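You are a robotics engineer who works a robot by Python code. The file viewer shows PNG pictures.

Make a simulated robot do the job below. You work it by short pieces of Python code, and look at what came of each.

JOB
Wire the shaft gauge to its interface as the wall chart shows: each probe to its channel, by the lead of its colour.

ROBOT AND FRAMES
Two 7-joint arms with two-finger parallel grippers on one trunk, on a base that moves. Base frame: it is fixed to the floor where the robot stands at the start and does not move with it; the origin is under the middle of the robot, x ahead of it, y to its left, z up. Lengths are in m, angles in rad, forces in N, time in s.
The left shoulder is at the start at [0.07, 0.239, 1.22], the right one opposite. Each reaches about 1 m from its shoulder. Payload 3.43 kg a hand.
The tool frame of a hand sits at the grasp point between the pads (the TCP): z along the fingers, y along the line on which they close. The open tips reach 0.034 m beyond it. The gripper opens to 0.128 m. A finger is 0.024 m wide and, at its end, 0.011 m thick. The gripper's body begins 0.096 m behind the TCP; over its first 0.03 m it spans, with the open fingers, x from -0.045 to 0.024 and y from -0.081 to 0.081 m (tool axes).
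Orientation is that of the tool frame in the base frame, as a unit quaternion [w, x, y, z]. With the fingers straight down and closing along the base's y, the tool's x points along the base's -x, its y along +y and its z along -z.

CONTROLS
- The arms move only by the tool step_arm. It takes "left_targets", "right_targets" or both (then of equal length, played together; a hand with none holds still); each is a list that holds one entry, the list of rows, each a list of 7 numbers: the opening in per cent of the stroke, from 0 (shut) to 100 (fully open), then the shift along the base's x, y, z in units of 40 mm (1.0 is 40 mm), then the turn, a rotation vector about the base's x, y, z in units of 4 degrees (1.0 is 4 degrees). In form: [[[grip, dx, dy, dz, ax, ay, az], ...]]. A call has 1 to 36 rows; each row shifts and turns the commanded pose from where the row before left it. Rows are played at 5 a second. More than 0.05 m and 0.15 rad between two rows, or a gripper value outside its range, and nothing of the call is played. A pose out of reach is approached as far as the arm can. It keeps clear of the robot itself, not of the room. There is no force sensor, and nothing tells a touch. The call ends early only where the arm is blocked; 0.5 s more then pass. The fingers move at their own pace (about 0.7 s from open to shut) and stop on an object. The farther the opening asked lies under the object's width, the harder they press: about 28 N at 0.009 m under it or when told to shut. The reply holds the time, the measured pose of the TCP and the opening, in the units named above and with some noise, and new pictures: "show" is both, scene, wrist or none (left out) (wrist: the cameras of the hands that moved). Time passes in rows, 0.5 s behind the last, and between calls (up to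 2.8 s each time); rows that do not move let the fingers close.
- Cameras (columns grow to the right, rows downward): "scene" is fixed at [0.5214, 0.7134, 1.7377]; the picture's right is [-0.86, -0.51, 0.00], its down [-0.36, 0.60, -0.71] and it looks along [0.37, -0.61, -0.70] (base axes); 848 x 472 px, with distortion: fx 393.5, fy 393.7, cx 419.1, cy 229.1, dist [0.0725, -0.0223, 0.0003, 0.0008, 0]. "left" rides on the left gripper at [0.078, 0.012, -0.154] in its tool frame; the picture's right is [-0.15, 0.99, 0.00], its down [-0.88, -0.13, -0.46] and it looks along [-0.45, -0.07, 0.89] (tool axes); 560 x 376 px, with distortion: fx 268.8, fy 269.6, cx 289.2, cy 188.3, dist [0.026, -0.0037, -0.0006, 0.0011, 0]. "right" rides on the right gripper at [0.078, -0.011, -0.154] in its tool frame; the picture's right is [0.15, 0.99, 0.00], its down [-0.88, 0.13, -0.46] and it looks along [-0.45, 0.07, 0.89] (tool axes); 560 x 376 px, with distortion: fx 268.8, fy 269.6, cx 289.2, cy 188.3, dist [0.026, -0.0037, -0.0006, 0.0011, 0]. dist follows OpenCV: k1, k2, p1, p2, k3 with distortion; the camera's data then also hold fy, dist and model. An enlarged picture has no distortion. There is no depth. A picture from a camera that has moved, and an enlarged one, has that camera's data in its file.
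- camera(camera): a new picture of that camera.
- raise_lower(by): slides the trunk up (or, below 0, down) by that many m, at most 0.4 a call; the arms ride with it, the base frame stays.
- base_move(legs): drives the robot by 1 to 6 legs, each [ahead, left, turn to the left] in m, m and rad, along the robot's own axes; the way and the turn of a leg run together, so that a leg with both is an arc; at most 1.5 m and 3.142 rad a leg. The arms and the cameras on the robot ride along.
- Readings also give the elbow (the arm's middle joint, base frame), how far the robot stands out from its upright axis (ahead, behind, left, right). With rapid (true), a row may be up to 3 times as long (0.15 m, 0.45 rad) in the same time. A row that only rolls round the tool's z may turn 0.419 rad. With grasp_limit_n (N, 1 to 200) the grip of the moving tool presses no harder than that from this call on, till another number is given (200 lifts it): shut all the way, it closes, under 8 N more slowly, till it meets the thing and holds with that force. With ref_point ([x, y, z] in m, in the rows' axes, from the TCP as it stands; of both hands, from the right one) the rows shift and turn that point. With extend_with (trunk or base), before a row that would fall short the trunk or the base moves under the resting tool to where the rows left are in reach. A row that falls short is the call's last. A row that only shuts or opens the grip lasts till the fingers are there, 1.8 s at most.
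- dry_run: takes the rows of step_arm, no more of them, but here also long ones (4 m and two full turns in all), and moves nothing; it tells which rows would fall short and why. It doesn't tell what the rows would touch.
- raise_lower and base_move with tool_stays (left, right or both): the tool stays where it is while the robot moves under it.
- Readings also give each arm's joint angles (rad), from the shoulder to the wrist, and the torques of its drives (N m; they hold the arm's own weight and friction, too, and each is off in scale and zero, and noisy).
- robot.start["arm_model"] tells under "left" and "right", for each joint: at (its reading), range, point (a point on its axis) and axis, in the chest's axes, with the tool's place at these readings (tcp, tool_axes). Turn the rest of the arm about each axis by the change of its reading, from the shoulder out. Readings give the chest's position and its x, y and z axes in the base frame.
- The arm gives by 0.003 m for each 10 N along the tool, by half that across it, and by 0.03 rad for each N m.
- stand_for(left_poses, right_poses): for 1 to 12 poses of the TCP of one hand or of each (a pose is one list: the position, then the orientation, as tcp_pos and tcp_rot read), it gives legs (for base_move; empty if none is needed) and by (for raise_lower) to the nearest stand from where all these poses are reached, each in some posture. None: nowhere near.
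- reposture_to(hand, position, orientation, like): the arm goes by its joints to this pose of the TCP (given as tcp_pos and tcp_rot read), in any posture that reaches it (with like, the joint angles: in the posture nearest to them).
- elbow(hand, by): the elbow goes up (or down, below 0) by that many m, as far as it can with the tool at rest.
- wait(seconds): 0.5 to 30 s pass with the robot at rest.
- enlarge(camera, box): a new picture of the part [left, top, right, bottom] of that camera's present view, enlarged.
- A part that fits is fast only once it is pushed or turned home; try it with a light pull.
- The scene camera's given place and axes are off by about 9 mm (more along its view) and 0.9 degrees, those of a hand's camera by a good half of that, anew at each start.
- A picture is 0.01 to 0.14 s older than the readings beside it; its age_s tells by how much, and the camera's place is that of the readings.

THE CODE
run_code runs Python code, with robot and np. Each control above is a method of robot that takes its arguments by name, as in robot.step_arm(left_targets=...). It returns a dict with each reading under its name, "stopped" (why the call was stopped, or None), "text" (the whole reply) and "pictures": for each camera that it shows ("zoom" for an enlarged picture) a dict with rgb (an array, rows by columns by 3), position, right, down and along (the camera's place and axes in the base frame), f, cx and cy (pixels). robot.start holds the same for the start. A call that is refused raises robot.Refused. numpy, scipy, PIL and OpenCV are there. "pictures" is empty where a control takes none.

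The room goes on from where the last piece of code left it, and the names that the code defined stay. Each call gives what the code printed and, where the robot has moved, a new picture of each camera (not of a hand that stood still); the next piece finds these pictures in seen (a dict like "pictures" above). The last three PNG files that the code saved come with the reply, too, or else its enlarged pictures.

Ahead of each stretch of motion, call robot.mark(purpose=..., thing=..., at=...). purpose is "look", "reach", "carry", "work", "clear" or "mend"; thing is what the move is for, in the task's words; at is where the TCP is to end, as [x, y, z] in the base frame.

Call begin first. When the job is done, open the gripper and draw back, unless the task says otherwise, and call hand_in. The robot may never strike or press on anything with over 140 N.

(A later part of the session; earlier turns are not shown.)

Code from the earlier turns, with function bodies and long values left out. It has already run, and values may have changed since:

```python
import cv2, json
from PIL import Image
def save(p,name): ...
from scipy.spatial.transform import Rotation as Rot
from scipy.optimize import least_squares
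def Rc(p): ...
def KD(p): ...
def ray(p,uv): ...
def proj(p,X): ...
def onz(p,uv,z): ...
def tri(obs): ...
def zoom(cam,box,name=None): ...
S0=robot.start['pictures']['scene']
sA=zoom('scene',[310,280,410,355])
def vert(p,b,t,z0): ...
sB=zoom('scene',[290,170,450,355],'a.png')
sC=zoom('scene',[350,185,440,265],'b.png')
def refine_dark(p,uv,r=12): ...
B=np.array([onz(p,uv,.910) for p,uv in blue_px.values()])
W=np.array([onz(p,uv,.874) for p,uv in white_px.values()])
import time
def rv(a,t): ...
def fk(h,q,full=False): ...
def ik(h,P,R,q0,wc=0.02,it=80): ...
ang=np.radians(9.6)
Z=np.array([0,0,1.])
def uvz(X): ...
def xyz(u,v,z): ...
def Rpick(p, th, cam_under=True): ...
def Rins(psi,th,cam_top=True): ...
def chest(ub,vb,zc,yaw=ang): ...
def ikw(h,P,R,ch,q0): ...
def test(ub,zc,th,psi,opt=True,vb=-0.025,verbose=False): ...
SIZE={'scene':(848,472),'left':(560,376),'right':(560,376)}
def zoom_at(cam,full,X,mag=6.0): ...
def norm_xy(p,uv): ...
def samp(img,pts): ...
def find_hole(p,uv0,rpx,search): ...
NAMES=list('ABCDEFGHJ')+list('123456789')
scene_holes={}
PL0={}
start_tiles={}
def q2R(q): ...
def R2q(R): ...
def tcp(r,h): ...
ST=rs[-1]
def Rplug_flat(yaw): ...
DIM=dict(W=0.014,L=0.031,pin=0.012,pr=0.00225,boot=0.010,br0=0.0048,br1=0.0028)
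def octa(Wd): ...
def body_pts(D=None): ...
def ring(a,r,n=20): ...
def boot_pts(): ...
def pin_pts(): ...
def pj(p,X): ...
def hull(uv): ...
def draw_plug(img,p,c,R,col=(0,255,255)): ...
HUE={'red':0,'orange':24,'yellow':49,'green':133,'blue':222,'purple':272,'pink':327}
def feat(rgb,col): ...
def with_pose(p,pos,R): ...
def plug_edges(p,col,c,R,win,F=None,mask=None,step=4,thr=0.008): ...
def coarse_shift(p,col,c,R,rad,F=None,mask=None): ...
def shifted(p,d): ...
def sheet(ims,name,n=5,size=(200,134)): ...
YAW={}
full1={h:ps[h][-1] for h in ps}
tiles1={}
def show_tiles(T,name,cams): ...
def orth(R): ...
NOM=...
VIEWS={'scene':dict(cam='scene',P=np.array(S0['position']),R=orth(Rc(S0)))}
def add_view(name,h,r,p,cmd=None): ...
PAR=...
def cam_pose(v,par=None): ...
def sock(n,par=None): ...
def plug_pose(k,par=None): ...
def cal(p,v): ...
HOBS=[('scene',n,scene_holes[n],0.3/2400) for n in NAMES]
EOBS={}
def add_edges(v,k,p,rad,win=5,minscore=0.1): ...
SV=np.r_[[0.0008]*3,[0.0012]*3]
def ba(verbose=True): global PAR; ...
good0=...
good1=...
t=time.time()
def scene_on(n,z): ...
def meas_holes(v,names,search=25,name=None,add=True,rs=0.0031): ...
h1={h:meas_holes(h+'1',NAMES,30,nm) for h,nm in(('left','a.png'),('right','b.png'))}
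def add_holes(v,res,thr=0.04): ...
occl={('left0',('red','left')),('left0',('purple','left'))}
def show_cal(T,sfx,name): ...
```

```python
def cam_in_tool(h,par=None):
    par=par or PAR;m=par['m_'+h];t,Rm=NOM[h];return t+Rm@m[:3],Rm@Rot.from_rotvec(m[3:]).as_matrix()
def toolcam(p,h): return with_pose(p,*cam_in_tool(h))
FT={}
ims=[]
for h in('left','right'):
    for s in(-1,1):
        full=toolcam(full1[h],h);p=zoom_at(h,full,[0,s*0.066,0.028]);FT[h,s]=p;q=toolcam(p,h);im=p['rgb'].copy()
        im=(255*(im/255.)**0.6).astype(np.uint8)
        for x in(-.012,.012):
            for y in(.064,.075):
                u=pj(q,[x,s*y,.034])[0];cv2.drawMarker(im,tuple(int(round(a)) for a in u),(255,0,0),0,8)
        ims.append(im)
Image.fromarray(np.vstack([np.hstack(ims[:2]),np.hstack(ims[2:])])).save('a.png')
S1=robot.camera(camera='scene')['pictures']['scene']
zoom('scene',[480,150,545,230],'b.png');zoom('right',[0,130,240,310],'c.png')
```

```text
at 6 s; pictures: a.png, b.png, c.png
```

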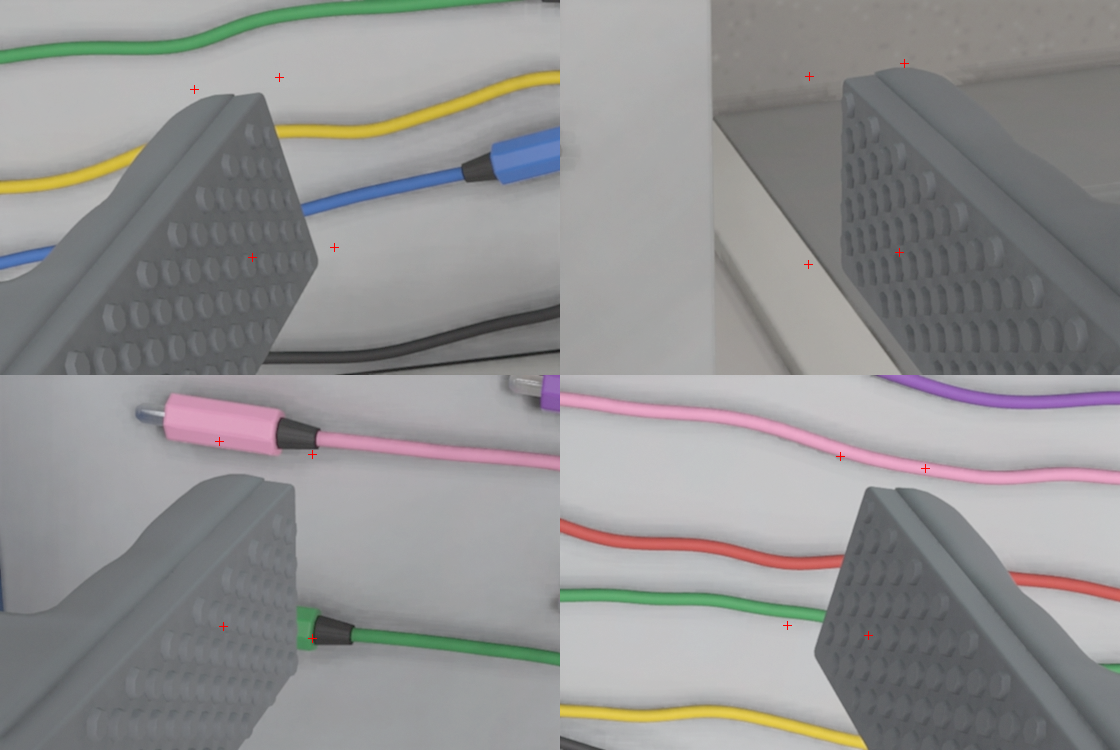

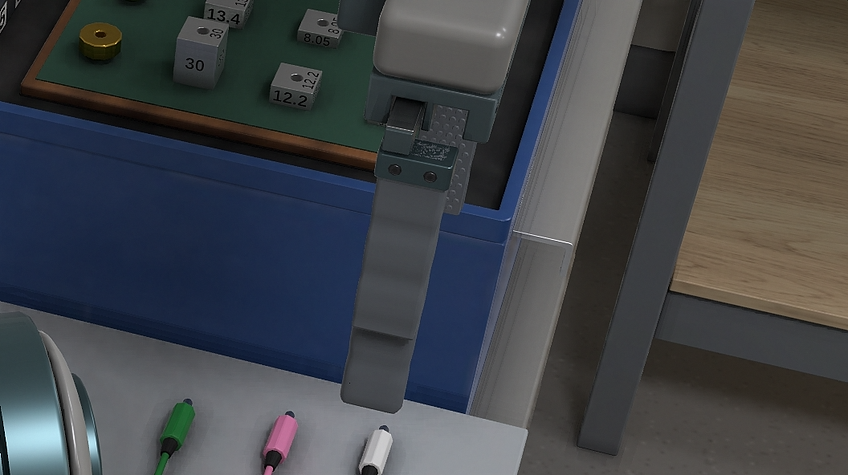

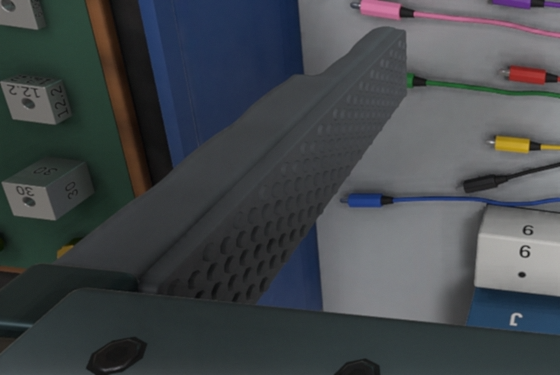

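```python
from scipy.interpolate import PchipInterpolator, CubicSpline
ang=float(PAR['white'][3]);U=np.array([np.cos(ang),np.sin(ang),0]);V=np.array([-np.sin(ang),np.cos(ang),0])
for k in PL0: print(k,uvz(plug_pose(k)[0]),round(np.degrees(PAR[k][2]-ang),1))
print({n:uvz(sock(n)).round(4).tolist() for n in 'AJ19'})
HS=('left','right')
CMD={h:[VIEWS[h+'1']['P'].copy(),VIEWS[h+'1']['R'].copy()] for h in HS}
GRIP={'left':100.,'right':100.}
TH=np.radians(50)
def grasp_pose(c,R,zt,th=None,a0=-0.0075,clr=0.001):
    th=TH if th is None else th
    p=R[:,0];Rt=Rpick(p,th);corner=np.r_[c[:2],zt+clr]+p*a0
    return corner-0.034*Rt[:,2]-0.012*Rt[:,0],Rt
def dense(h,wps,start=None,n=400,ref=np.zeros(3)):
    # wps: list of (P,R,grip); smooth curve through them, parametrised by knot index
    P0,R0=start or CMD[h];Ps=[P0]+[w[0] for w in wps];Rs=[R0]+[w[1] for w in wps];G=[GRIP[h]]+[w[2] for w in wps]
    k=np.arange(len(Ps));s=np.linspace(0,k[-1],n*k[-1]+1)
    Q=np.array([p+r@ref for p,r in zip(Ps,Rs)])
    rvs=np.array([Rot.from_matrix(r@R0.T).as_rotvec() for r in Rs])
    return k,Q,rvs,np.array(G),R0
def plan(paths,vmax=0.035,wmax=0.13,nmin=2,ref=np.array([0,0,0.028]),ease=2.5):
    # paths: hand -> list of waypoints (same count for both hands)
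    D={h:dense(h,w,ref=ref) for h,w in paths.items()};nk=len(next(iter(D.values()))[0])
    seg=np.zeros(nk-1)
    for h,(k,Q,rvs,G,R0) in D.items():
        seg=np.maximum(seg,np.maximum(np.linalg.norm(np.diff(Q,axis=0),axis=1)/vmax,np.linalg.norm(np.diff(rvs,axis=0),axis=1)/wmax))
    seg=np.maximum(seg,0.05);T=np.r_[0,np.cumsum(seg)]
    N=max(nmin,int(np.ceil(T[-1]+ease)))
    while True:
        t=(np.arange(N)+.5);w=np.minimum(1,np.minimum(t,N-t)/max(ease,1e-6));s=np.r_[0,np.cumsum(w)]/w.sum()*T[-1]
        out={};ok=True
        for h,(k,Q,rvs,G,R0) in D.items():
            Qs=PchipInterpolator(T,uvz(Q))(s)@np.array([U,V,Z]);Rs=Rot.from_rotvec(PchipInterpolator(T,rvs)(s)).as_matrix()@R0
            Ps=Qs-Rs@ref;g=np.interp(s,T,G)
            dP=np.diff(Ps,axis=0);dR=Rot.from_matrix(Rs[1:]@Rs[:-1].transpose(0,2,1)).as_rotvec()
            if np.linalg.norm(dP,axis=1).max()>0.047 or np.linalg.norm(dR,axis=1).max()>0.145: ok=False
            out[h]=dict(rows=np.c_[g[1:],dP/0.04,np.degrees(dR)/4],P=Ps,R=Rs)
        if ok: return out
        N+=1
def dry(pl):
    r=robot.dry_run(**{h+'_targets':[pl[h]['rows'].tolist()] for h in pl});print(r['text']);return r
LOG=[]
def run(pl,show='none',**kw):
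    global ST
    n=len(next(iter(pl.values()))['rows'])
    for i in range(0,n,36):
        r=robot.step_arm(**{h+'_targets':[pl[h]['rows'][i:i+36].tolist()] for h in pl},show=show,**kw)
        ST=r
        if r['stopped']: print('STOPPED',r['stopped'],r['text']);return r
    for h in pl:
        CMD[h]=[pl[h]['P'][-1].copy(),orth(pl[h]['R'][-1])];GRIP[h]=float(pl[h]['rows'][-1,0])
        P,R=tcp(r,h);LOG.append((h,CMD[h][0],CMD[h][1],P,R,r))
        print(h,'rows',n,'err mm',((P-CMD[h][0])*1000).round(1),'mrad',(Rot.from_matrix(R@CMD[h][1].T).as_rotvec()*1000).round(1),'gap',r[h+'_finger_gap'],'elbow',uvz(r[h+'_elbow']).round(3),'q',r[h+'_joint angles'])
    return r
OPEN=28/128*100
GP={h:grasp_pose(*plug_pose(('black',h)),PAR['zt'][0]) for h in HS}
pl=plan({h:[(GP[h][0]+Z*0.05,GP[h][1],OPEN)] for h in HS})
print(len(pl['left']['rows']));r=dry(pl);print(r)
for h in HS:
    P,R=GP[h];print(h,uvz(P),'wrist',uvz(P-0.236*R[:,2]),'cam',uvz(P+R@NOM[h][0]))
```

```text
('black', 'left') [0.8503 0.247  0.8647] 124.1
('black', 'right') [ 0.888  -0.2439  0.8647] -67.8
('blue', 'left') [0.8452 0.1716 0.8647] 97.5
('blue', 'right') [ 0.9219 -0.3431  0.8647] -81.4
('yellow', 'left') [0.8227 0.3012 0.8647] 92.3
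('yellow', 'right') [ 0.845  -0.2198  0.8647] -87.6
('green', 'left') [0.7987 0.2044 0.8647] 90.0
('green', 'right') [ 0.7994 -0.317   0.8647] -89.8
('red', 'left') [0.7722 0.3079 0.8647] 90.6
('red', 'right') [ 0.7803 -0.2136  0.8647] -89.1
('pink', 'left') [0.7442 0.1942 0.8647] 89.9
('pink', 'right') [ 0.7441 -0.3274  0.8647] -90.0
('purple', 'left') [0.7219 0.2903 0.8647] 89.7
('purple', 'right') [ 0.7209 -0.2313  0.8647] -90.1
('white', 'left') [0.6935 0.187  0.8647] 90.1
('white', 'right') [ 0.6928 -0.3345  0.8647] -90.4
('orange', 'left') [0.6536 0.2634 0.8647] 91.5
('orange', 'right') [ 0.6677 -0.258   0.8647] -88.5
{'A': [1.0164, 0.1703, 0.9375], 'J': [1.0165, -0.1973, 0.9375], '1': [0.9513, 0.1704, 0.9028], '9': [0.9513, -0.1972, 0.9028]}
20
every row is in reach
{'stopped': None, 'text': 'every row is in reach', 'every row is in reach': '', 'pictures': {}}
left [0.8616 0.2303 0.894 ] wrist [0.9467 0.1047 1.0748] cam [0.9412 0.0924 0.9619]
right [ 0.8803 -0.2252  0.894 ] wrist [ 0.8229 -0.0848  1.0748] cam [ 0.8096 -0.0827  0.9619]
at 6 s; pictures: scene
```

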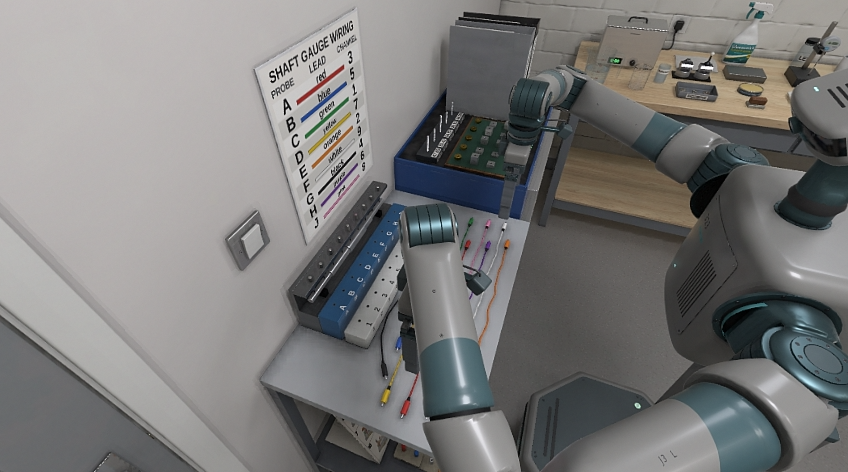

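```python
zt=PAR['zt'][0];zb=PAR['blue'][2];zw=PAR['white'][2]
cA,cB,cC,cS=cal(sA,'scene'),cal(sB,'scene'),cal(sC,'scene'),cal(S0,'scene')
print('white top',uvz([onz(cA,(459,377),zw),onz(cA,(325,330),zw),onz(cC,(529,186),zw),onz(cC,(630,210),zw)]))
print('blue top',uvz([onz(cA,(283,266),zb),onz(cA,(160,222),zb),onz(cC,(415,107),zb),onz(cC,(507,128),zb)]))
g=vert(cB,(246,399),(215,311),zt);print('gantry',uvz(np.array(g)),uvz([onz(cB,uv,g[1][2]) for uv in [(262,322),(431,28),(467,36)]]))
g=vert(cS,(395,191),(394,158),zt);print('cab',uvz(np.array(g)),uvz([onz(cS,uv,g[1][2]) for uv in [(526,184),(556,95)]]))
print('table',uvz([onz(cS,uv,zt) for uv in [(260,379),(467,466),(395,191)]]))
c1=cal(full1['right'],'right1');print('cab from right cam',uvz([onz(c1,uv,zt) for uv in [(139,35),(146,130),(157,270)]]),uvz([onz(c1,uv,g[1][2]) for uv in [(63,62),(80,180)]]))
```

```text
white top [[ 0.9138  0.2111  0.9028]
 [ 0.9702  0.2116  0.9028]
 [ 0.9707 -0.2342  0.9028]
 [ 0.9137 -0.236   0.9028]]
blue top [[ 0.9834  0.2105  0.9375]
 [ 1.0362  0.2103  0.9375]
 [ 1.0361 -0.2351  0.9375]
 [ 0.9839 -0.2369  0.9375]]
gantry [[1.1025 0.2125 0.8593]
 [1.1015 0.2114 1.0025]] [[ 1.0552  0.2066  1.0025]
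 [ 1.1042 -0.2398  1.0025]
 [ 1.0573 -0.2411  1.0025]]
cab [[ 1.0987 -0.3817  0.8593]
 [ 1.0964 -0.3828  0.9992]] [[ 0.66   -0.3985  0.9992]
 [ 0.6552 -1.039   0.9992]]
table [[ 1.1093  0.3641  0.8593]
 [ 0.6176  0.3632  0.8593]
 [ 1.0987 -0.3817  0.8593]]
cab from right cam [[ 0.619  -0.3904  0.8593]
 [ 0.7494 -0.3926  0.8593]
 [ 1.0432 -0.3937  0.8593]] [[ 0.6486 -0.3948  0.9992]
 [ 0.7724 -0.403   0.9992]]
at 6 s; pictures: none, as the robot has not moved
```

```python
def boxes():
    zt=PAR['zt'][0];zb=PAR['blue'][2];zw=PAR['white'][2];ub,vb,_=uvz(PAR['blue'][:3]);uw=uvz(PAR['white'][:3])[0]
    return {'table':([.615,vb-.38,0],[1.11,.365,zt]),'white':([uw-.038,vb-.224,0],[uw+.02,vb+.226,zw]),'blue':([ub-.033,vb-.224,0],[ub+.02,vb+.226,zb]),
     'bed':([ub+.02,vb-.224,0],[1.11,vb+.226,zb-.01]),'gantry':([ub+.038,vb-.228,0],[1.11,vb+.226,zt+.145]),'knobs':([ub+.05,vb-.228,0],[1.11,vb+.226,zt+.165]),'wall':([1.095,-2,0],[1.5,2,3]),'cab':([.61,-1.1,0],[1.11,vb-.372,zt+.142]),'cabtop':([.68,-1.1,0],[1.11,-.47,zt+.19])}
def hand_spheres(h,gap):
    S=[]
    for s in(-1,1):
        for z,t in((.032,.010),(.02,.011),(0,.013),(-.03,.019),(-.06,.022),(-.09,.025)):
            for x in(-.010,.010):
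                for y in(.002,t-.002): S.append((x,s*(gap/2+y),z,.002))
    for x in(-.012,.012):
        for y in np.linspace(-.069,.069,7):
            for z in(-.108,-.12): S.append((x,y,z,.012))
    for y in(-.02,0,.02):
        for z in(-.112,-.14): S.append((-.03,y,z,.016))
    S+= [(0,0,-.145,.042),(0,0,-.18,.046),(0,0,-.236,.068),(.086,NOM[h][0][1],-.168,.028),(.06,NOM[h][0][1],-.18,.012)]
    return np.array(S)
def boxdist(X,b):
    lo,hi=np.array(b[0]),np.array(b[1]);d=np.maximum(lo-X,X-hi)
    return np.linalg.norm(np.maximum(d,0),axis=-1)+np.minimum(d.max(-1),0)
def chest_now(): return np.array(ST['chest position']),np.array(ST['chest axes']).T
def check(pl,arms=True):
    bx=boxes();n=len(next(iter(pl.values()))['P']);pts={};rep={}
    for h in HS:
        L=[]
        for i in range(n):
            if h in pl: P,R=pl[h]['P'][i],pl[h]['R'][i];g=pl[h]['rows'][max(i-1,0),0]
            else: (P,R),g=CMD[h],GRIP[h]
            S=hand_spheres(h,max(g*.00128,.012));L.append(np.c_[uvz(P+S[:,:3]@R.T),S[:,3]])
        pts[h]=np.array(L)
        if h in pl:
            for nm,b in bx.items():
                d=boxdist(pts[h][...,:3],b)-pts[h][...,3];i,j=np.unravel_index(d.argmin(),d.shape)
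                if d.min()<0.02: rep[h[0]+' '+nm]=(round(d.min()*1000,1),'row',int(i),'pt',int(j))
    d=np.linalg.norm(pts['left'][:,:,None,:3]-pts['right'][:,None,:,:3],axis=-1)-pts['left'][:,:,None,3]-pts['right'][:,None,:,3]
    rep['hands']=(round(d.min()*1000),'row',int(np.unravel_index(d.argmin(),d.shape)[0]))
    print(rep)
def arm_clear(r=None):
    r=r or ST;c,Rb=np.array(r['chest position']),np.array(r['chest axes']).T
    for h in HS:
        pts=uvz(c+fk(h,r[h+'_joint angles'],True)[2]@Rb.T);seg=np.linspace(pts[3],pts[5],12)
        print(h,'forearm to cabinet',round(float((boxdist(seg,boxes()['cab'])-np.linspace(.07,.055,12)).min()),3),end='; ')
    print()
THS={('black','left'):np.radians(55),('black','right'):np.radians(50)}
GP={h:grasp_pose(*plug_pose(('black',h)),PAR['zt'][0],THS['black',h]) for h in HS}
check(plan({h:[(GP[h][0]+Z*0.05,GP[h][1],OPEN),(GP[h][0],GP[h][1],OPEN)] for h in HS}))
pl=plan({h:[(GP[h][0]+Z*0.05,GP[h][1],OPEN)] for h in HS});check(pl);dry(pl)
robot.mark(purpose='reach',thing='black lead',at=[float(x) for x in GP['left'][0]])
r=run(pl);arm_clear()
```

```text
{'l table': (np.float64(1.8), 'row', 33, 'pt', 2), 'r table': (np.float64(1.8), 'row', 33, 'pt', 2), 'r white': (np.float64(1.9), 'row', 32, 'pt', 29), 'hands': (99, 'row', 33)}
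{'r white': (np.float64(10.9), 'row', 20, 'pt', 27), 'hands': (99, 'row', 20)}
every row is in reach
left rows 20 err mm [-1.4 -1.6  0.1] mrad [-3.8 -0.2  0. ] gap 0.0282 elbow [0.666 0.315 1.236] q [1.644, 0.288, -1.974, 1.091, -1.464, 1.859, -0.234]
right rows 20 err mm [-0.6 -0.1  0.3] mrad [2.8 5.9 0.5] gap 0.0279 elbow [ 0.67  -0.377  1.221] q [1.604, 0.353, -1.866, 1.55, -2.007, 1.801, -0.752]
left forearm to cabinet 0.469; right forearm to cabinet 0.145;
at 12 s; pictures: scene, right, left
```

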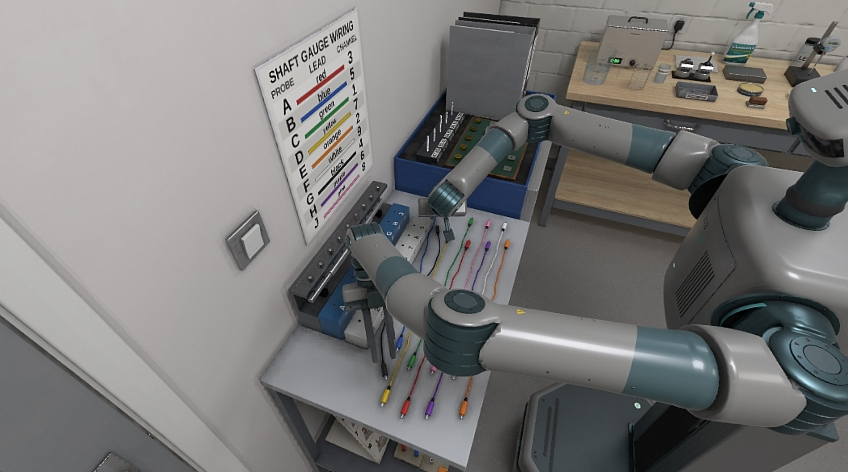

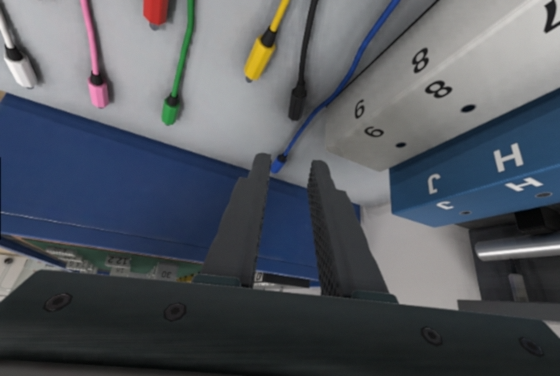

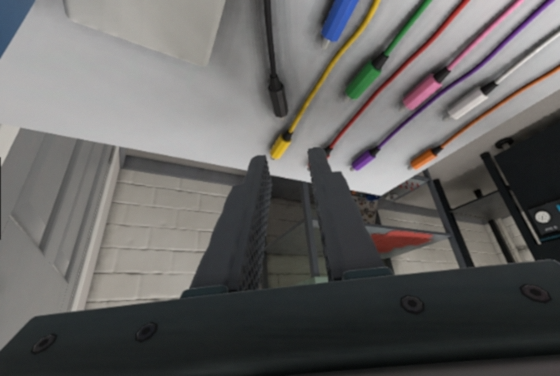

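```python
full2={h:seen[h] for h in HS}
for h in HS: print(add_view(h+'2',h,ST,full2[h]))
tiles2={}
for k in PL0:
    for cam in HS:
        f=cal(full2[cam],cam+'2');X=plug_pose(k)[0];uv=proj(f,X)[0]
        if (X-f['position'])@f['along']>0.05 and 12<uv[0]<548 and 12<uv[1]<250: tiles2[k,cam]=zoom_at(cam,f,X,4.5)
ims=[]
for (k,cam),p in tiles2.items():
    q=cal(p,cam+'2');c,R=plug_pose(k);im=(255*(p['rgb']/255.)**0.7).astype(np.uint8);draw_plug(im,q,c,R)
    im=cv2.getRectSubPix(im,(300,300),tuple(pj(q,c)[0]));cv2.putText(im,f'{k[0]} {k[1][0]} {cam[0]}',(2,14),0,.5,(255,255,0),1);ims.append(im)
sheet(ims,'a.png',5,(300,300))
h2=meas_holes('right2',NAMES,45,'b.png')
for n,x in h2.items(): print(n,x[1].round(1),x[2].round(2),round(x[3],3))
ims=[]
for h in HS:
    p=zoom_at(h,toolcam(full2[h],h),[0,0,0.028],5.5);FT[h,'28']=p;q=toolcam(p,h);im=(255*(p['rgb']/255.)**0.6).astype(np.uint8)
    for s in(-1,1):
        for x in(-.012,.012):
            u=pj(q,[x,s*ST[h+'_finger_gap']/2,.034])[0];cv2.drawMarker(im,tuple(int(round(a)) for a in u),(255,0,0),0,8)
    ims.append(im)
Image.fromarray(np.hstack(ims)).save('c.png')
```

```text
(array([-0.4216, -0.6816,  1.9526]), array([ 2.9085, -1.1357,  0.1929]))
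(array([-0.5851, -1.8851,  0.9954]), array([ 0.0631, -1.5633,  1.958 ]))
H [ 13.5 -43.6] [6.64 7.12] 0.355
J [ -1.1 -19.6] [2.62 8.04] 0.198
8 [ -0.8 -28.4] [3.82 8.13] 0.012
9 [ -3.6 -20.8] [3.46 7.15] 0.011
at 12 s; pictures: a.png, b.png, c.png
```

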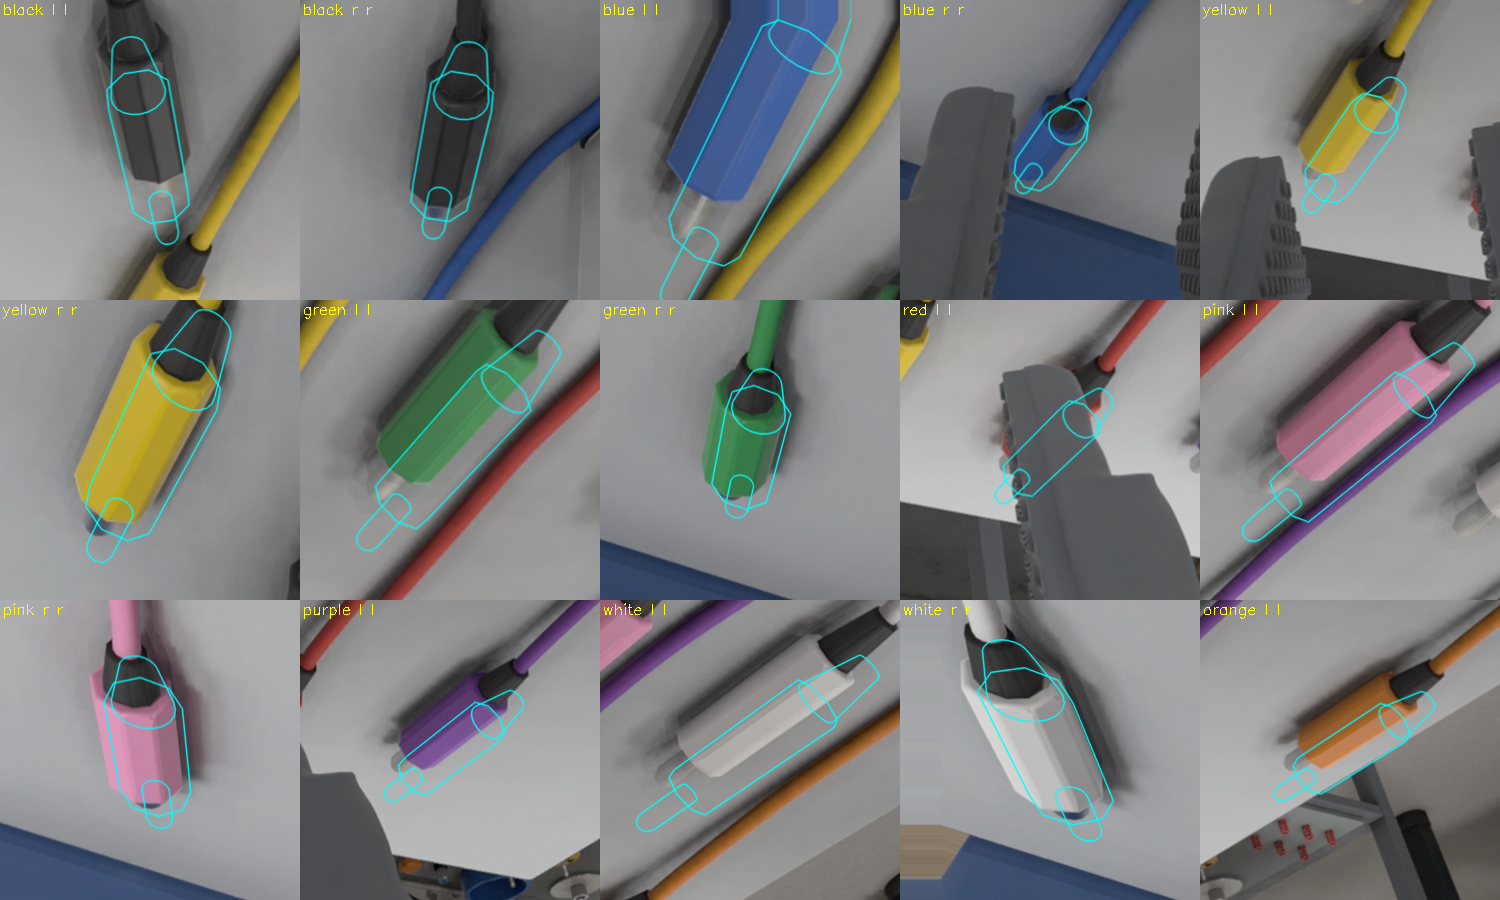

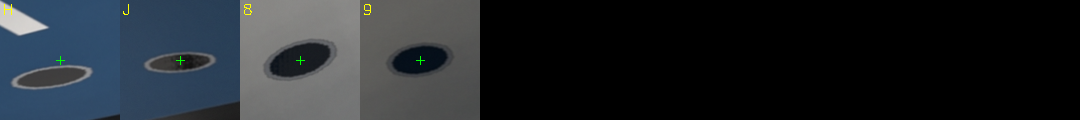

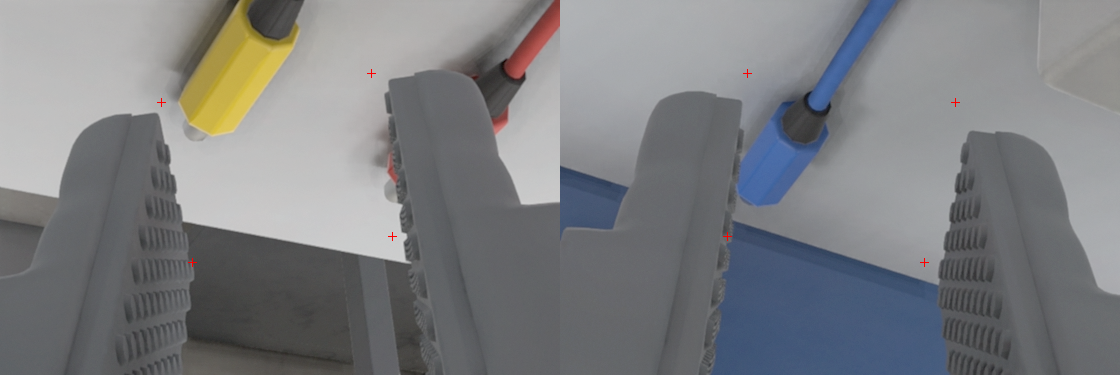

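```python
FOBS=[]
for h,key,gap,s,xs,uv in [('left',-1,.128,-1,1,(262,93)),('left',-1,.128,-1,-1,(318,264)),('left',1,.128,1,1,(285,79)),('left',1,.128,1,-1,(282,265)),
   ('right',-1,.128,-1,1,(294,112)),('right',-1,.128,-1,-1,(297,297)),('right',1,.128,1,1,(308,112)),('right',1,.128,1,-1,(255,277)),
   ('left','28',.028,-1,1,(158,113)),('left','28',.028,1,1,(389,80)),('right','28',.028,-1,1,(181,99)),('right','28',.028,1,1,(409,132))]:
    FOBS.append((h,gap,s,xs,norm_xy(FT[h,key],uv),(2.0 if xs>0 else 4.0)/FT[h,key]['f']))
PAR['fing']=np.array([0.012,0.001,0.034]);PAR['bias']=np.zeros(1)
def ba(verbose=True,fix=()):
    global PAR
    for v in VIEWS:
        if v!='scene': PAR.setdefault(('v',v),np.zeros(6))
    keys=[k for k in PAR if k not in fix];sz=np.cumsum([0]+[len(PAR[k]) for k in keys]);x0=np.concatenate([PAR[k] for k in keys])
    def un(x):
        d=dict(PAR);d.update({k:x[sz[i]:sz[i+1]] for i,k in enumerate(keys)});return d
    def soft(r): return np.sign(r)*np.sqrt(2*(np.sqrt(1+r*r)-1)+1e-18)
    def f(x,raw=False):
        par=un(x);cp={v:cam_pose(v,par) for v in VIEWS};out=[];info={}
        sk={n:sock(n,par) for n in NAMES};pp={k:plug_pose(k,par) for k in PL0}
        for v,n,xy,sg in HOBS:
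            c=(sk[n]-cp[v][0])@cp[v][1];e=(c[:2]/c[2]-xy);out.append(soft(e/sg));info.setdefault((v,'holes'),[]).extend(e*c[2]*1000)
        S=np.array([par['dim'][1],par['dim'][0],par['dim'][0]])
        for (v,k),(um,n,xy,ff) in EOBS.items():
            c0,R=pp[k];c=(c0+(um*S)@R.T-cp[v][0])@cp[v][1]
            e=((c[:,:2]/c[:,2:]-xy)*n).sum(1)+par['bias'][0]/ff;out.append(soft(e*ff/0.9)*np.sqrt(min(1,12/len(e))));info[v,k]=e*c[:,2]*1000
        ct={h:cam_in_tool(h,par) for h in HS};fg=par['fing']
        for h,gap,s,xs,xy,sg in FOBS:
            c=(np.array([xs*fg[0],s*(gap/2+fg[1]),fg[2]])-ct[h][0])@ct[h][1];e=c[:2]/c[2]-xy;out.append(soft(e/sg));info.setdefault((h,'holes'),[]).extend(e*c[2]*1000)
        out.append((fg-[.012,.001,.034])/[.0007,.001,.0007])
        out.append(par['m_scene']/np.r_[.007,.007,.014,[.011]*3])
        for h in HS: out.append(par['m_'+h]/np.r_[.004,.004,.007,[.007]*3])
        for v in VIEWS:
            if v!='scene': out.append(par['v',v]/SV)
        for k in PL0: out.append((par[k]-np.r_[PL0[k][:2],YAW[k]])/np.array([.1,.1,1]))
        out.append(par['bias']/1.0)
        return info if raw else np.concatenate(out)
    s=least_squares(f,x0,x_scale='jac',method='lm',max_nfev=3000)
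    PAR=un(s.x.copy());DIM['W'],DIM['L']=PAR['dim'];sd=un(np.sqrt(np.diag(np.linalg.inv(s.jac.T@s.jac))))
    if verbose:
        for k in keys:
            if k not in PL0: print(k,(PAR[k]*1000).round(2),'+-',(sd[k]*1000).round(1))
        inf=f(s.x,True);print({(k[0],k[1] if k[1]=='holes' else k[1][0]+k[1][1][0]):round(float(np.sqrt(np.mean(np.square(e)))),2) for k,e in inf.items() if k[1]=='holes' or k[0][-1] not in '01e'})
add_holes('right2',h2)
DIM['W'],DIM['L']=0.0117,0.028;PAR['dim']=np.array([0.0117,0.028])
use2=[(k,cam) for (k,cam) in tiles2 if k[0] not in('black',) and (k,cam)!=(('red','left'),'left')]
for k,cam in use2: print(k,add_edges(cam+'2',k,tiles2[k,cam],70,7,0.08),end=' ')
ba(False)
for k,cam in use2: add_edges(cam+'2',k,tiles2[k,cam],14,4,0.08)
for h in HS: print(add_edges(h+'2',('black',h),tiles2[('black',h),h],14,5,0.05))
ba()
def show2(T,sfx,name,n=5,size=300):
    ims=[]
    for (k,cam),p in T.items():
        q=cal(p,cam+sfx);c,R=plug_pose(k);im=(255*(p['rgb']/255.)**0.7).astype(np.uint8);draw_plug(im,q,c,R)
        im=cv2.getRectSubPix(im,(size,size),tuple(pj(q,c)[0]));cv2.putText(im,f'{k[0]} {k[1][0]} {cam[0]}',(2,14),0,.5,(255,255,0),1);ims.append(im)
    sheet(ims,name,n,(size,size))
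DIM['pin']=0.010
show2(tiles2,'2','a.png')
```

```text
('blue', 'left') True ('blue', 'right') True ('yellow', 'left') True ('yellow', 'right') True ('green', 'left') True ('green', 'right') True ('pink', 'left') True ('pink', 'right') True ('purple', 'left') True ('white', 'left') True ('white', 'right') True ('orange', 'left') True True
True
m_scene [ 4.78  3.76 -4.13 11.19 14.79 17.44] +- [1.1 1.  1.2 0.8 1.  1. ]
m_left [ 0.21 -1.79  9.89 -8.74 -0.5   3.89] +- [0.2 0.4 0.6 1.1 1.  1. ]
m_right [-0.68 -3.47  7.49  0.5   0.44 12.1 ] +- [0.2 0.4 0.6 1.1 1.  1. ]
dim [10.82 27.3 ] +- [0.1 0.1]
zt [852.72] +- [0.7]
blue [1006.77  141.13  931.7   149.1 ] +- [0.6 0.5 0.8 1.1]
white [942.42 131.66 896.83 148.74] +- [0.5 0.4 0.7 1. ]
pitch [45.95] +- [0.1]
('v', 'left0') [-0.24  1.3  -0.54  0.22  0.21 -0.78] +- [0.5 0.5 0.5 0.8 1.  0.7]
('v', 'left1') [ 0.55 -0.54 -0.32 -0.91  0.05  0.07] +- [0.5 0.5 0.5 0.8 1.  0.7]
('v', 'right0') [-0.38  0.9  -0.4  -1.41  0.47  0.93] +- [0.5 0.6 0.6 0.9 1.  0.8]
('v', 'right1') [-0.72 -0.18  0.27 -2.74  0.1   1.98] +- [0.4 0.4 0.5 0.8 1.  0.8]
bias [704.68] +- [131.1]
fing [11.68  0.94 33.93] +- [0.1 0.1 0.6]
('v', 'left2') [ 0.96 -0.39  0.76  0.19  0.77  0.63] +- [0.6 0.5 0.5 1.  1.  0.8]
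('v', 'right2') [-0.07 -1.1   0.26  2.18 -5.55  0.05] +- [0.5 0.6 0.5 1.  1.  0.9]
{('scene', 'holes'): 0.06, ('left1', 'holes'): 0.04, ('right1', 'holes'): 0.06, ('right2', 'holes'): 0.05, ('left2', 'bluel'): 0.18, ('right2', 'bluer'): 0.25, ('left2', 'yellowl'): 0.19, ('right2', 'yellowr'): 0.29, ('left2', 'greenl'): 0.18, ('right2', 'greenr'): 0.47, ('left2', 'pinkl'): 0.28, ('right2', 'pinkr'): 1.81, ('left2', 'purplel'): 0.48, ('left2', 'whitel'): 0.18, ('right2', 'whiter'): 1.81, ('left2', 'orangel'): 0.37, ('left2', 'blackl'): 0.26, ('right2', 'blackr'): 0.19, ('left', 'holes'): 0.13, ('right', 'holes'): 0.16}
at 12 s; pictures: a.png
```

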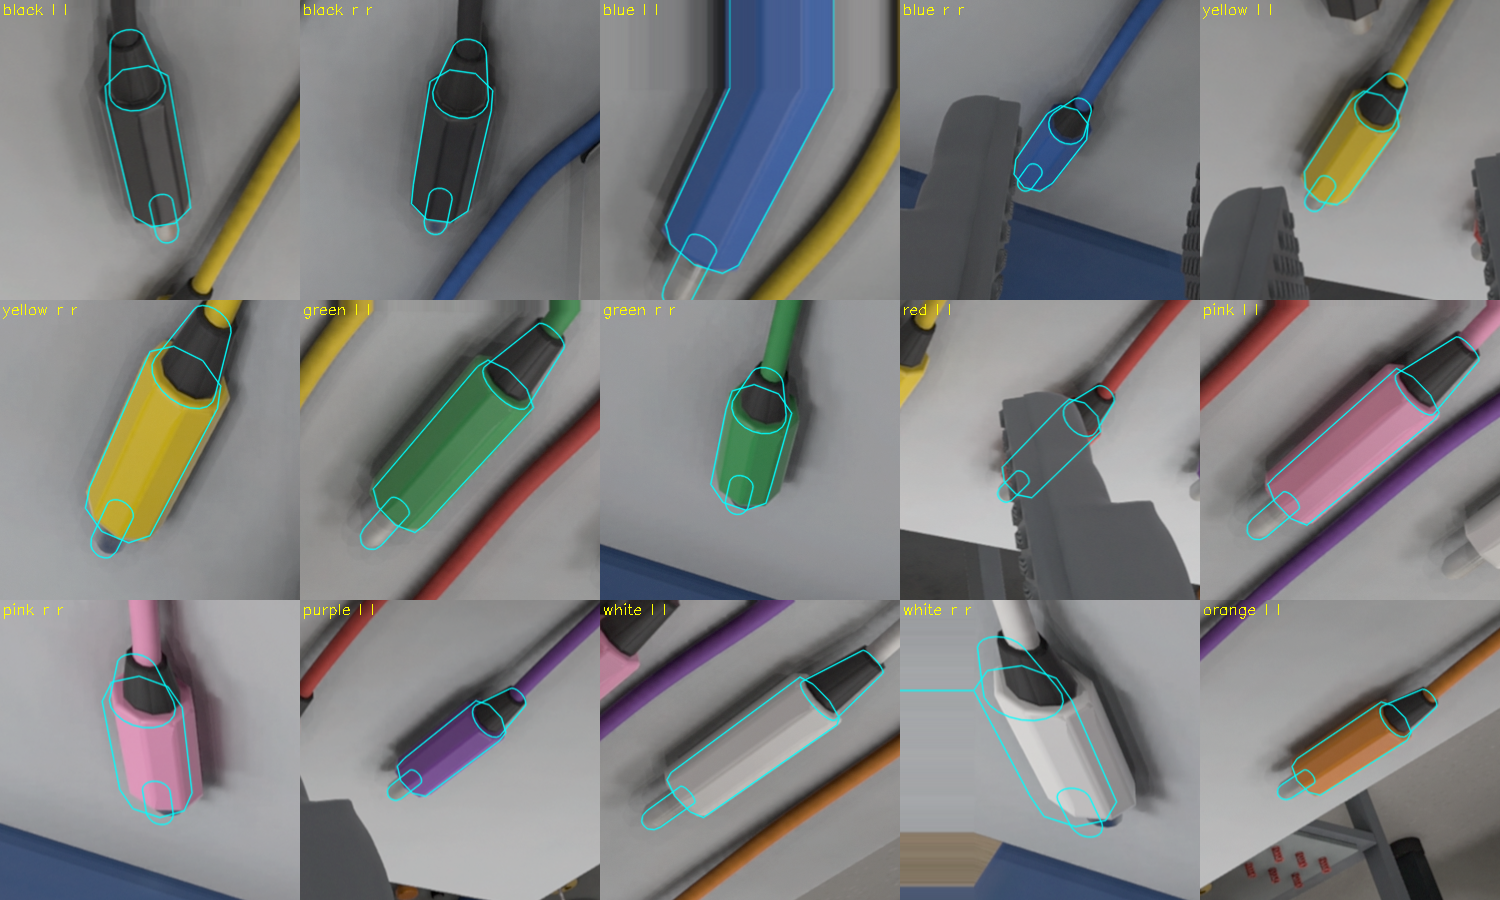

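```python
ims=[]
for k,cam in [(('yellow','right'),'right'),(('green','right'),'right'),(('pink','right'),'right'),(('green','left'),'left'),(('black','left'),'left'),(('black','right'),'right')]:
    p=zoom_at(cam,cal(full2[cam],cam+'2'),plug_pose(k)[0],6);ims.append((255*(p['rgb']/255.)**0.8).astype(np.uint8)[:,60:500])
Image.fromarray(np.vstack([np.hstack(ims[:3]),np.hstack(ims[3:])])).save('a.png')
ims=[]
for k in [('pink','right'),('white','right'),('green','right'),('yellow','right'),('purple','left'),('red','left')]:
    for p in (start_tiles[k,'scene'],):
        q=cal(p,'scene');c,R=plug_pose(k);u=tuple(pj(q,c)[0]);a=cv2.resize(cv2.getRectSubPix(p['rgb'],(120,150),u),None,fx=2,fy=2,interpolation=cv2.INTER_CUBIC)
        p2=zoom_at('scene',S0,PL0[k]);b=cv2.resize(cv2.getRectSubPix(p2['rgb'],(120,150),u),None,fx=2,fy=2,interpolation=cv2.INTER_CUBIC)
        ims.append(np.vstack([a,b]))
Image.fromarray(np.hstack(ims)).save('b.png')
```

```text
at 12 s; pictures: a.png, b.png
```

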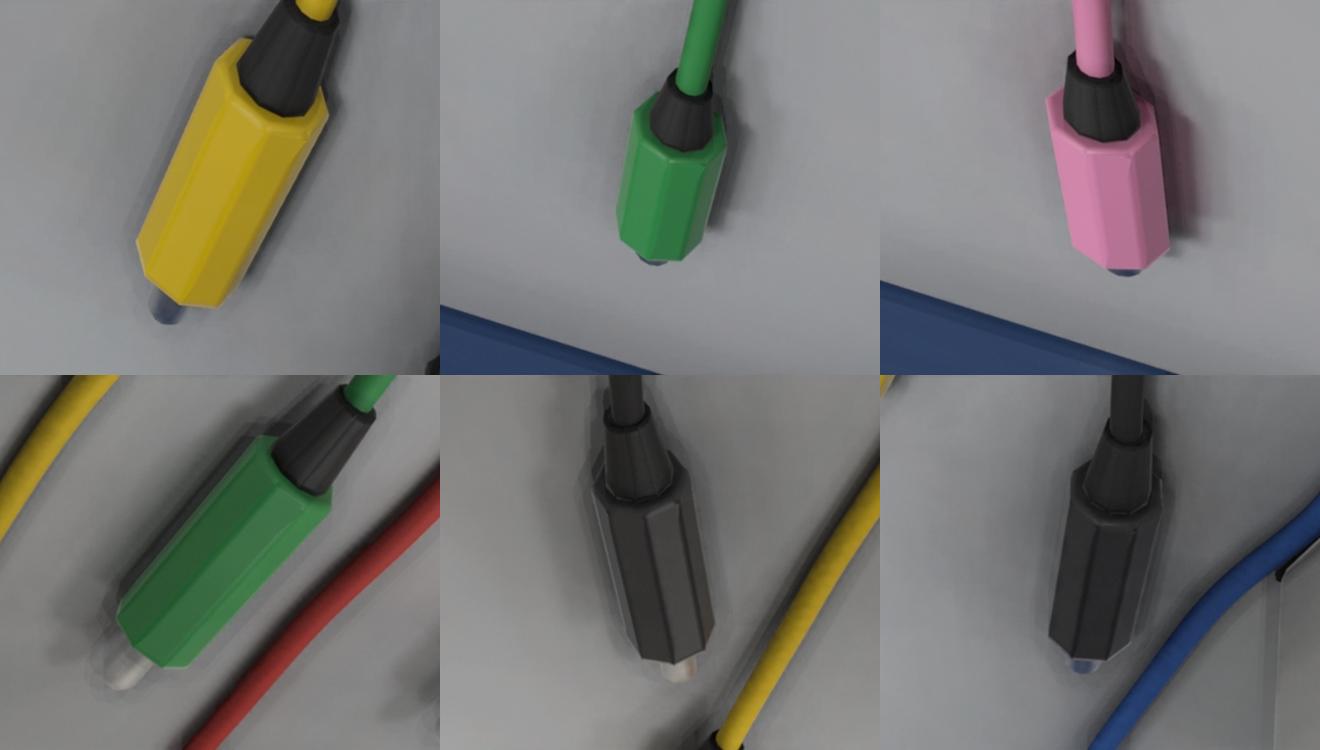

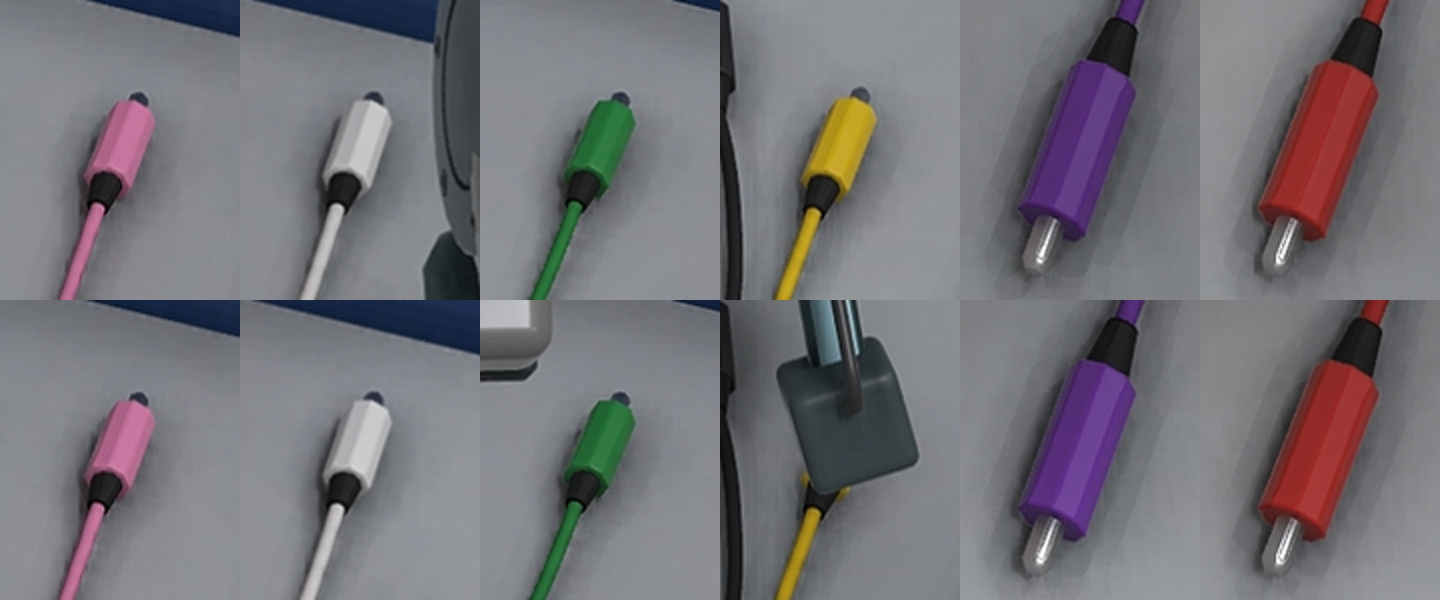

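```python
def feat(rgb,col):
    f=rgb.astype(np.float32)/255
    if col=='white': return np.log(f.mean(2)+0.1)/2
    if col=='black': return -np.log(f.mean(2)+0.1)/2
    hsv=cv2.cvtColor(f,cv2.COLOR_RGB2HSV);dh=np.radians(hsv[...,0]-HUE[col])
    return (f.max(2)-f.min(2))/(f.max(2)+0.12)*np.clip(np.cos(dh),0,1)**2
DIM['W'],DIM['L']=0.012,0.028;PAR['dim']=np.array([0.012,0.028]);PAR['bias']=np.zeros(1)
occl|={('left2',('red','left')),('right0',('yellow','right')),('right1',('green','right'))}
def redo(rad):
    EOBS.clear()
    for T,sfx in((start_tiles,'0'),(tiles1,'1'),(tiles2,'2')):
        for (k,cam),p in T.items():
            if cam=='scene':
                if sfx=='0' and k[0] not in('black','white'): add_edges('scene',k,p,rad,3)
            elif (cam+sfx,k) not in occl and (k[0] not in('black','white') or (cam==k[1] and sfx!='0')): add_edges(cam+sfx,k,p,rad+(15 if sfx=='2' else 0),6 if sfx=='2' else 4,0.07 if k[0] in('black','white') else 0.2)
redo(16);ba(False);redo(12);ba();show2(tiles2,'2','a.png')
for k in PL0: print(k,uvz(plug_pose(k)[0]),round(np.degrees(PAR[k][2]-ang),1))
```

```text
m_scene [ 5.73  4.14 -5.06 10.72 13.49 15.07] +- [1.1 1.1 1.2 0.8 1.  1. ]
m_left [ 0.05 -1.29  9.9  -6.17  0.54  1.55] +- [0.2 0.4 0.6 1.1 1.  1. ]
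m_right [-0.53 -3.04  7.48  2.54  0.13  8.05] +- [0.2 0.4 0.6 1.1 1.  1. ]
dim [11.44 27.67] +- [0.1 0.1]
zt [851.16] +- [0.8]
blue [1006.79  142.05  930.68  151.59] +- [0.6 0.5 0.8 1.1]
white [942.39 132.38 895.83 151.4 ] +- [0.5 0.4 0.7 1. ]
pitch [45.99] +- [0.1]
('v', 'left0') [-0.35  0.77 -0.36  0.61  0.69 -0.35] +- [0.5 0.5 0.5 0.8 1.  0.7]
('v', 'left1') [-0.2  -0.32 -0.27 -0.55 -0.34  0.45] +- [0.5 0.5 0.5 0.8 1.  0.7]
('v', 'right0') [ 0.19  0.21 -0.23  0.73 -0.14 -0.47] +- [0.5 0.6 0.6 0.9 1.  0.8]
('v', 'right1') [-0.33 -0.2   0.03 -0.9   0.03  0.84] +- [0.4 0.5 0.5 0.9 1.  0.8]
bias [615.87] +- [143.3]
fing [11.67  0.94 33.9 ] +- [0.2 0.1 0.6]
('v', 'left2') [ 0.42 -0.2   0.61  0.55  0.26  0.03] +- [0.6 0.5 0.5 1.  1.  0.9]
('v', 'right2') [ 0.38 -0.25  0.25  0.16 -0.31 -0.05] +- [0.5 0.6 0.5 1.  1.1 1. ]
{('scene', 'holes'): 0.06, ('left1', 'holes'): 0.04, ('right1', 'holes'): 0.06, ('right2', 'holes'): 0.02, ('left2', 'blackl'): 0.4, ('right2', 'blackr'): 0.23, ('left2', 'bluel'): 0.18, ('right2', 'bluer'): 0.37, ('left2', 'yellowl'): 0.25, ('right2', 'yellowr'): 0.33, ('left2', 'greenl'): 0.34, ('right2', 'greenr'): 0.38, ('left2', 'purplel'): 0.28, ('left2', 'whitel'): 0.38, ('left2', 'orangel'): 0.18, ('left', 'holes'): 0.15, ('right', 'holes'): 0.19}
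('black', 'left') [0.8518 0.245  0.8569] 124.1
('black', 'right') [ 0.888  -0.2463  0.8569] -67.5
('blue', 'left') [0.8466 0.1695 0.8569] 97.5
('blue', 'right') [ 0.9208 -0.3463  0.8569] -81.3
('yellow', 'left') [0.8246 0.2994 0.8569] 92.1
('yellow', 'right') [ 0.8442 -0.2222  0.8569] -88.8
('green', 'left') [0.8001 0.2025 0.8569] 89.8
('green', 'right') [ 0.7981 -0.3192  0.8569] -89.3
('red', 'left') [0.774  0.3063 0.8569] 90.5
('red', 'right') [ 0.7797 -0.2155  0.8569] -89.7
('pink', 'left') [0.7456 0.1926 0.8569] 89.4
('pink', 'right') [ 0.7427 -0.3293  0.8569] -90.3
('purple', 'left') [0.724  0.289  0.8569] 89.3
('purple', 'right') [ 0.72   -0.2329  0.8569] -90.4
('white', 'left') [0.6956 0.1859 0.8569] 89.2
('white', 'right') [ 0.6916 -0.3361  0.8569] -90.6
('orange', 'left') [0.6554 0.2624 0.8569] 91.1
('orange', 'right') [ 0.6668 -0.2594  0.8569] -88.9
at 12 s; pictures: a.png
```

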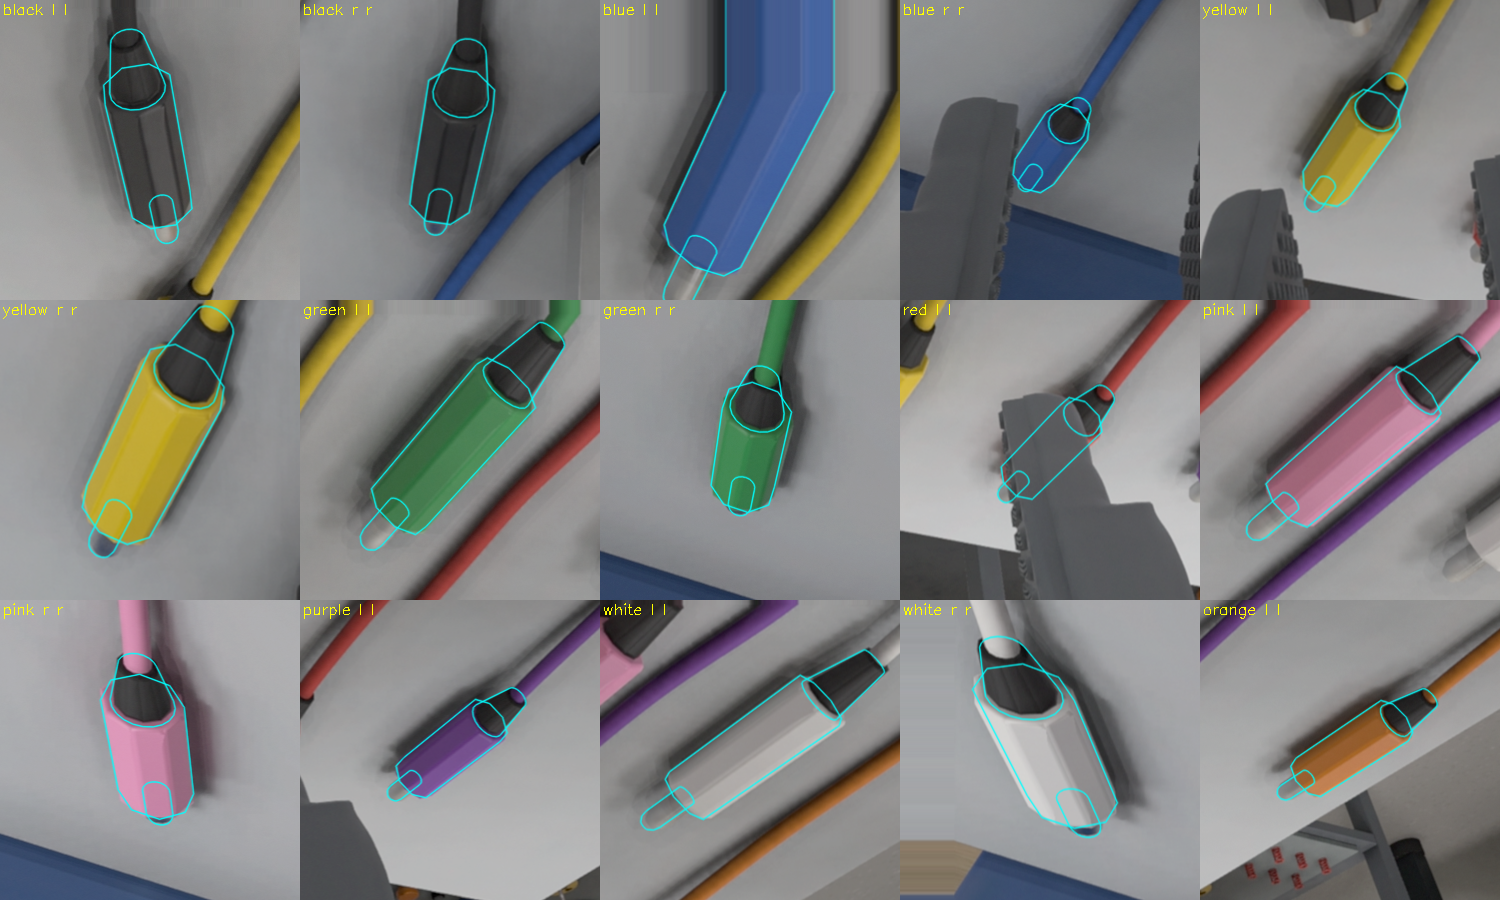

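```python
def tool_pose(v):
    w=VIEWS[v];n=PAR.get(('v',v),np.zeros(6));return w['P']+n[:3],Rot.from_rotvec(n[3:]).as_matrix()@w['R']
def topview(p,cu,cv_,z,half=(0.05,0.05),res=0.0002):
    nu,nv=int(2*half[0]/res),int(2*half[1]/res)
    uu=cu+half[0]-(np.arange(nu)+.5)*res;vv=cv_+half[1]-(np.arange(nv)+.5)*res
    X=uu[:,None,None]*U+vv[None,:,None]*V+z*Z;uv=(proj(p,X.reshape(-1,3)) if 'dist' in p else pj(p,X.reshape(-1,3))).reshape(nu,nv,2).astype(np.float32)
    im=cv2.remap(p['rgb'],uv[...,0],uv[...,1],cv2.INTER_LINEAR)
    return im,lambda Y:np.stack([(cv_+half[1]-uvz(Y)[...,1])/res,(cu+half[0]-uvz(Y)[...,0])/res],-1)
def foot(im,tf,P,R,gap,zt,hh=0.005):
    corner=P+0.034*R[:,2]+0.012*R[:,0];d=hh-(corner[2]-zt)
    e1=corner-R[:,2]*d/(-R[2,2]);e2=corner-R[:,0]*d/(-R[2,0])
    for s in(-1,1):
        q=np.array([e1+s*R[:,1]*gap/2,e2+s*R[:,1]*gap/2,e2+s*R[:,1]*(gap/2+.011),e1+s*R[:,1]*(gap/2+.011)])
        cv2.polylines(im,[tf(q).astype(np.int32)],True,(255,0,255),1)
def a0_for(th): return 0.0108-0.024*np.sin(th)
zt=PAR['zt'][0];ims=[]
for h in HS:
    k=('black',h);c,R=plug_pose(k);GP[h]=grasp_pose(c,R,zt,THS[k],a0_for(THS[k]))
    p=cal(zoom_at(h,cal(full2[h],h+'2'),c,3),h+'2');cu=uvz(c);im,tf=topview(p,cu[0],cu[1],zt+0.002);foot(im,tf,*GP[h],0.020,zt);ims.append(im)
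    P,Rt=tool_pose(h+'2');print(h,'true-cmd',(P-CMD[h][0])*1000,Rot.from_matrix(Rt@CMD[h][1].T).as_rotvec()*1000)
Image.fromarray(np.hstack(ims)).save('a.png')
```

```text
left true-cmd [-1.1681 -2.173   1.6879] [-1.8401 -0.4834  0.174 ]
right true-cmd [-0.4844 -1.2741  1.0284] [3.0341 4.762  1.47  ]
at 12 s; pictures: a.png
```

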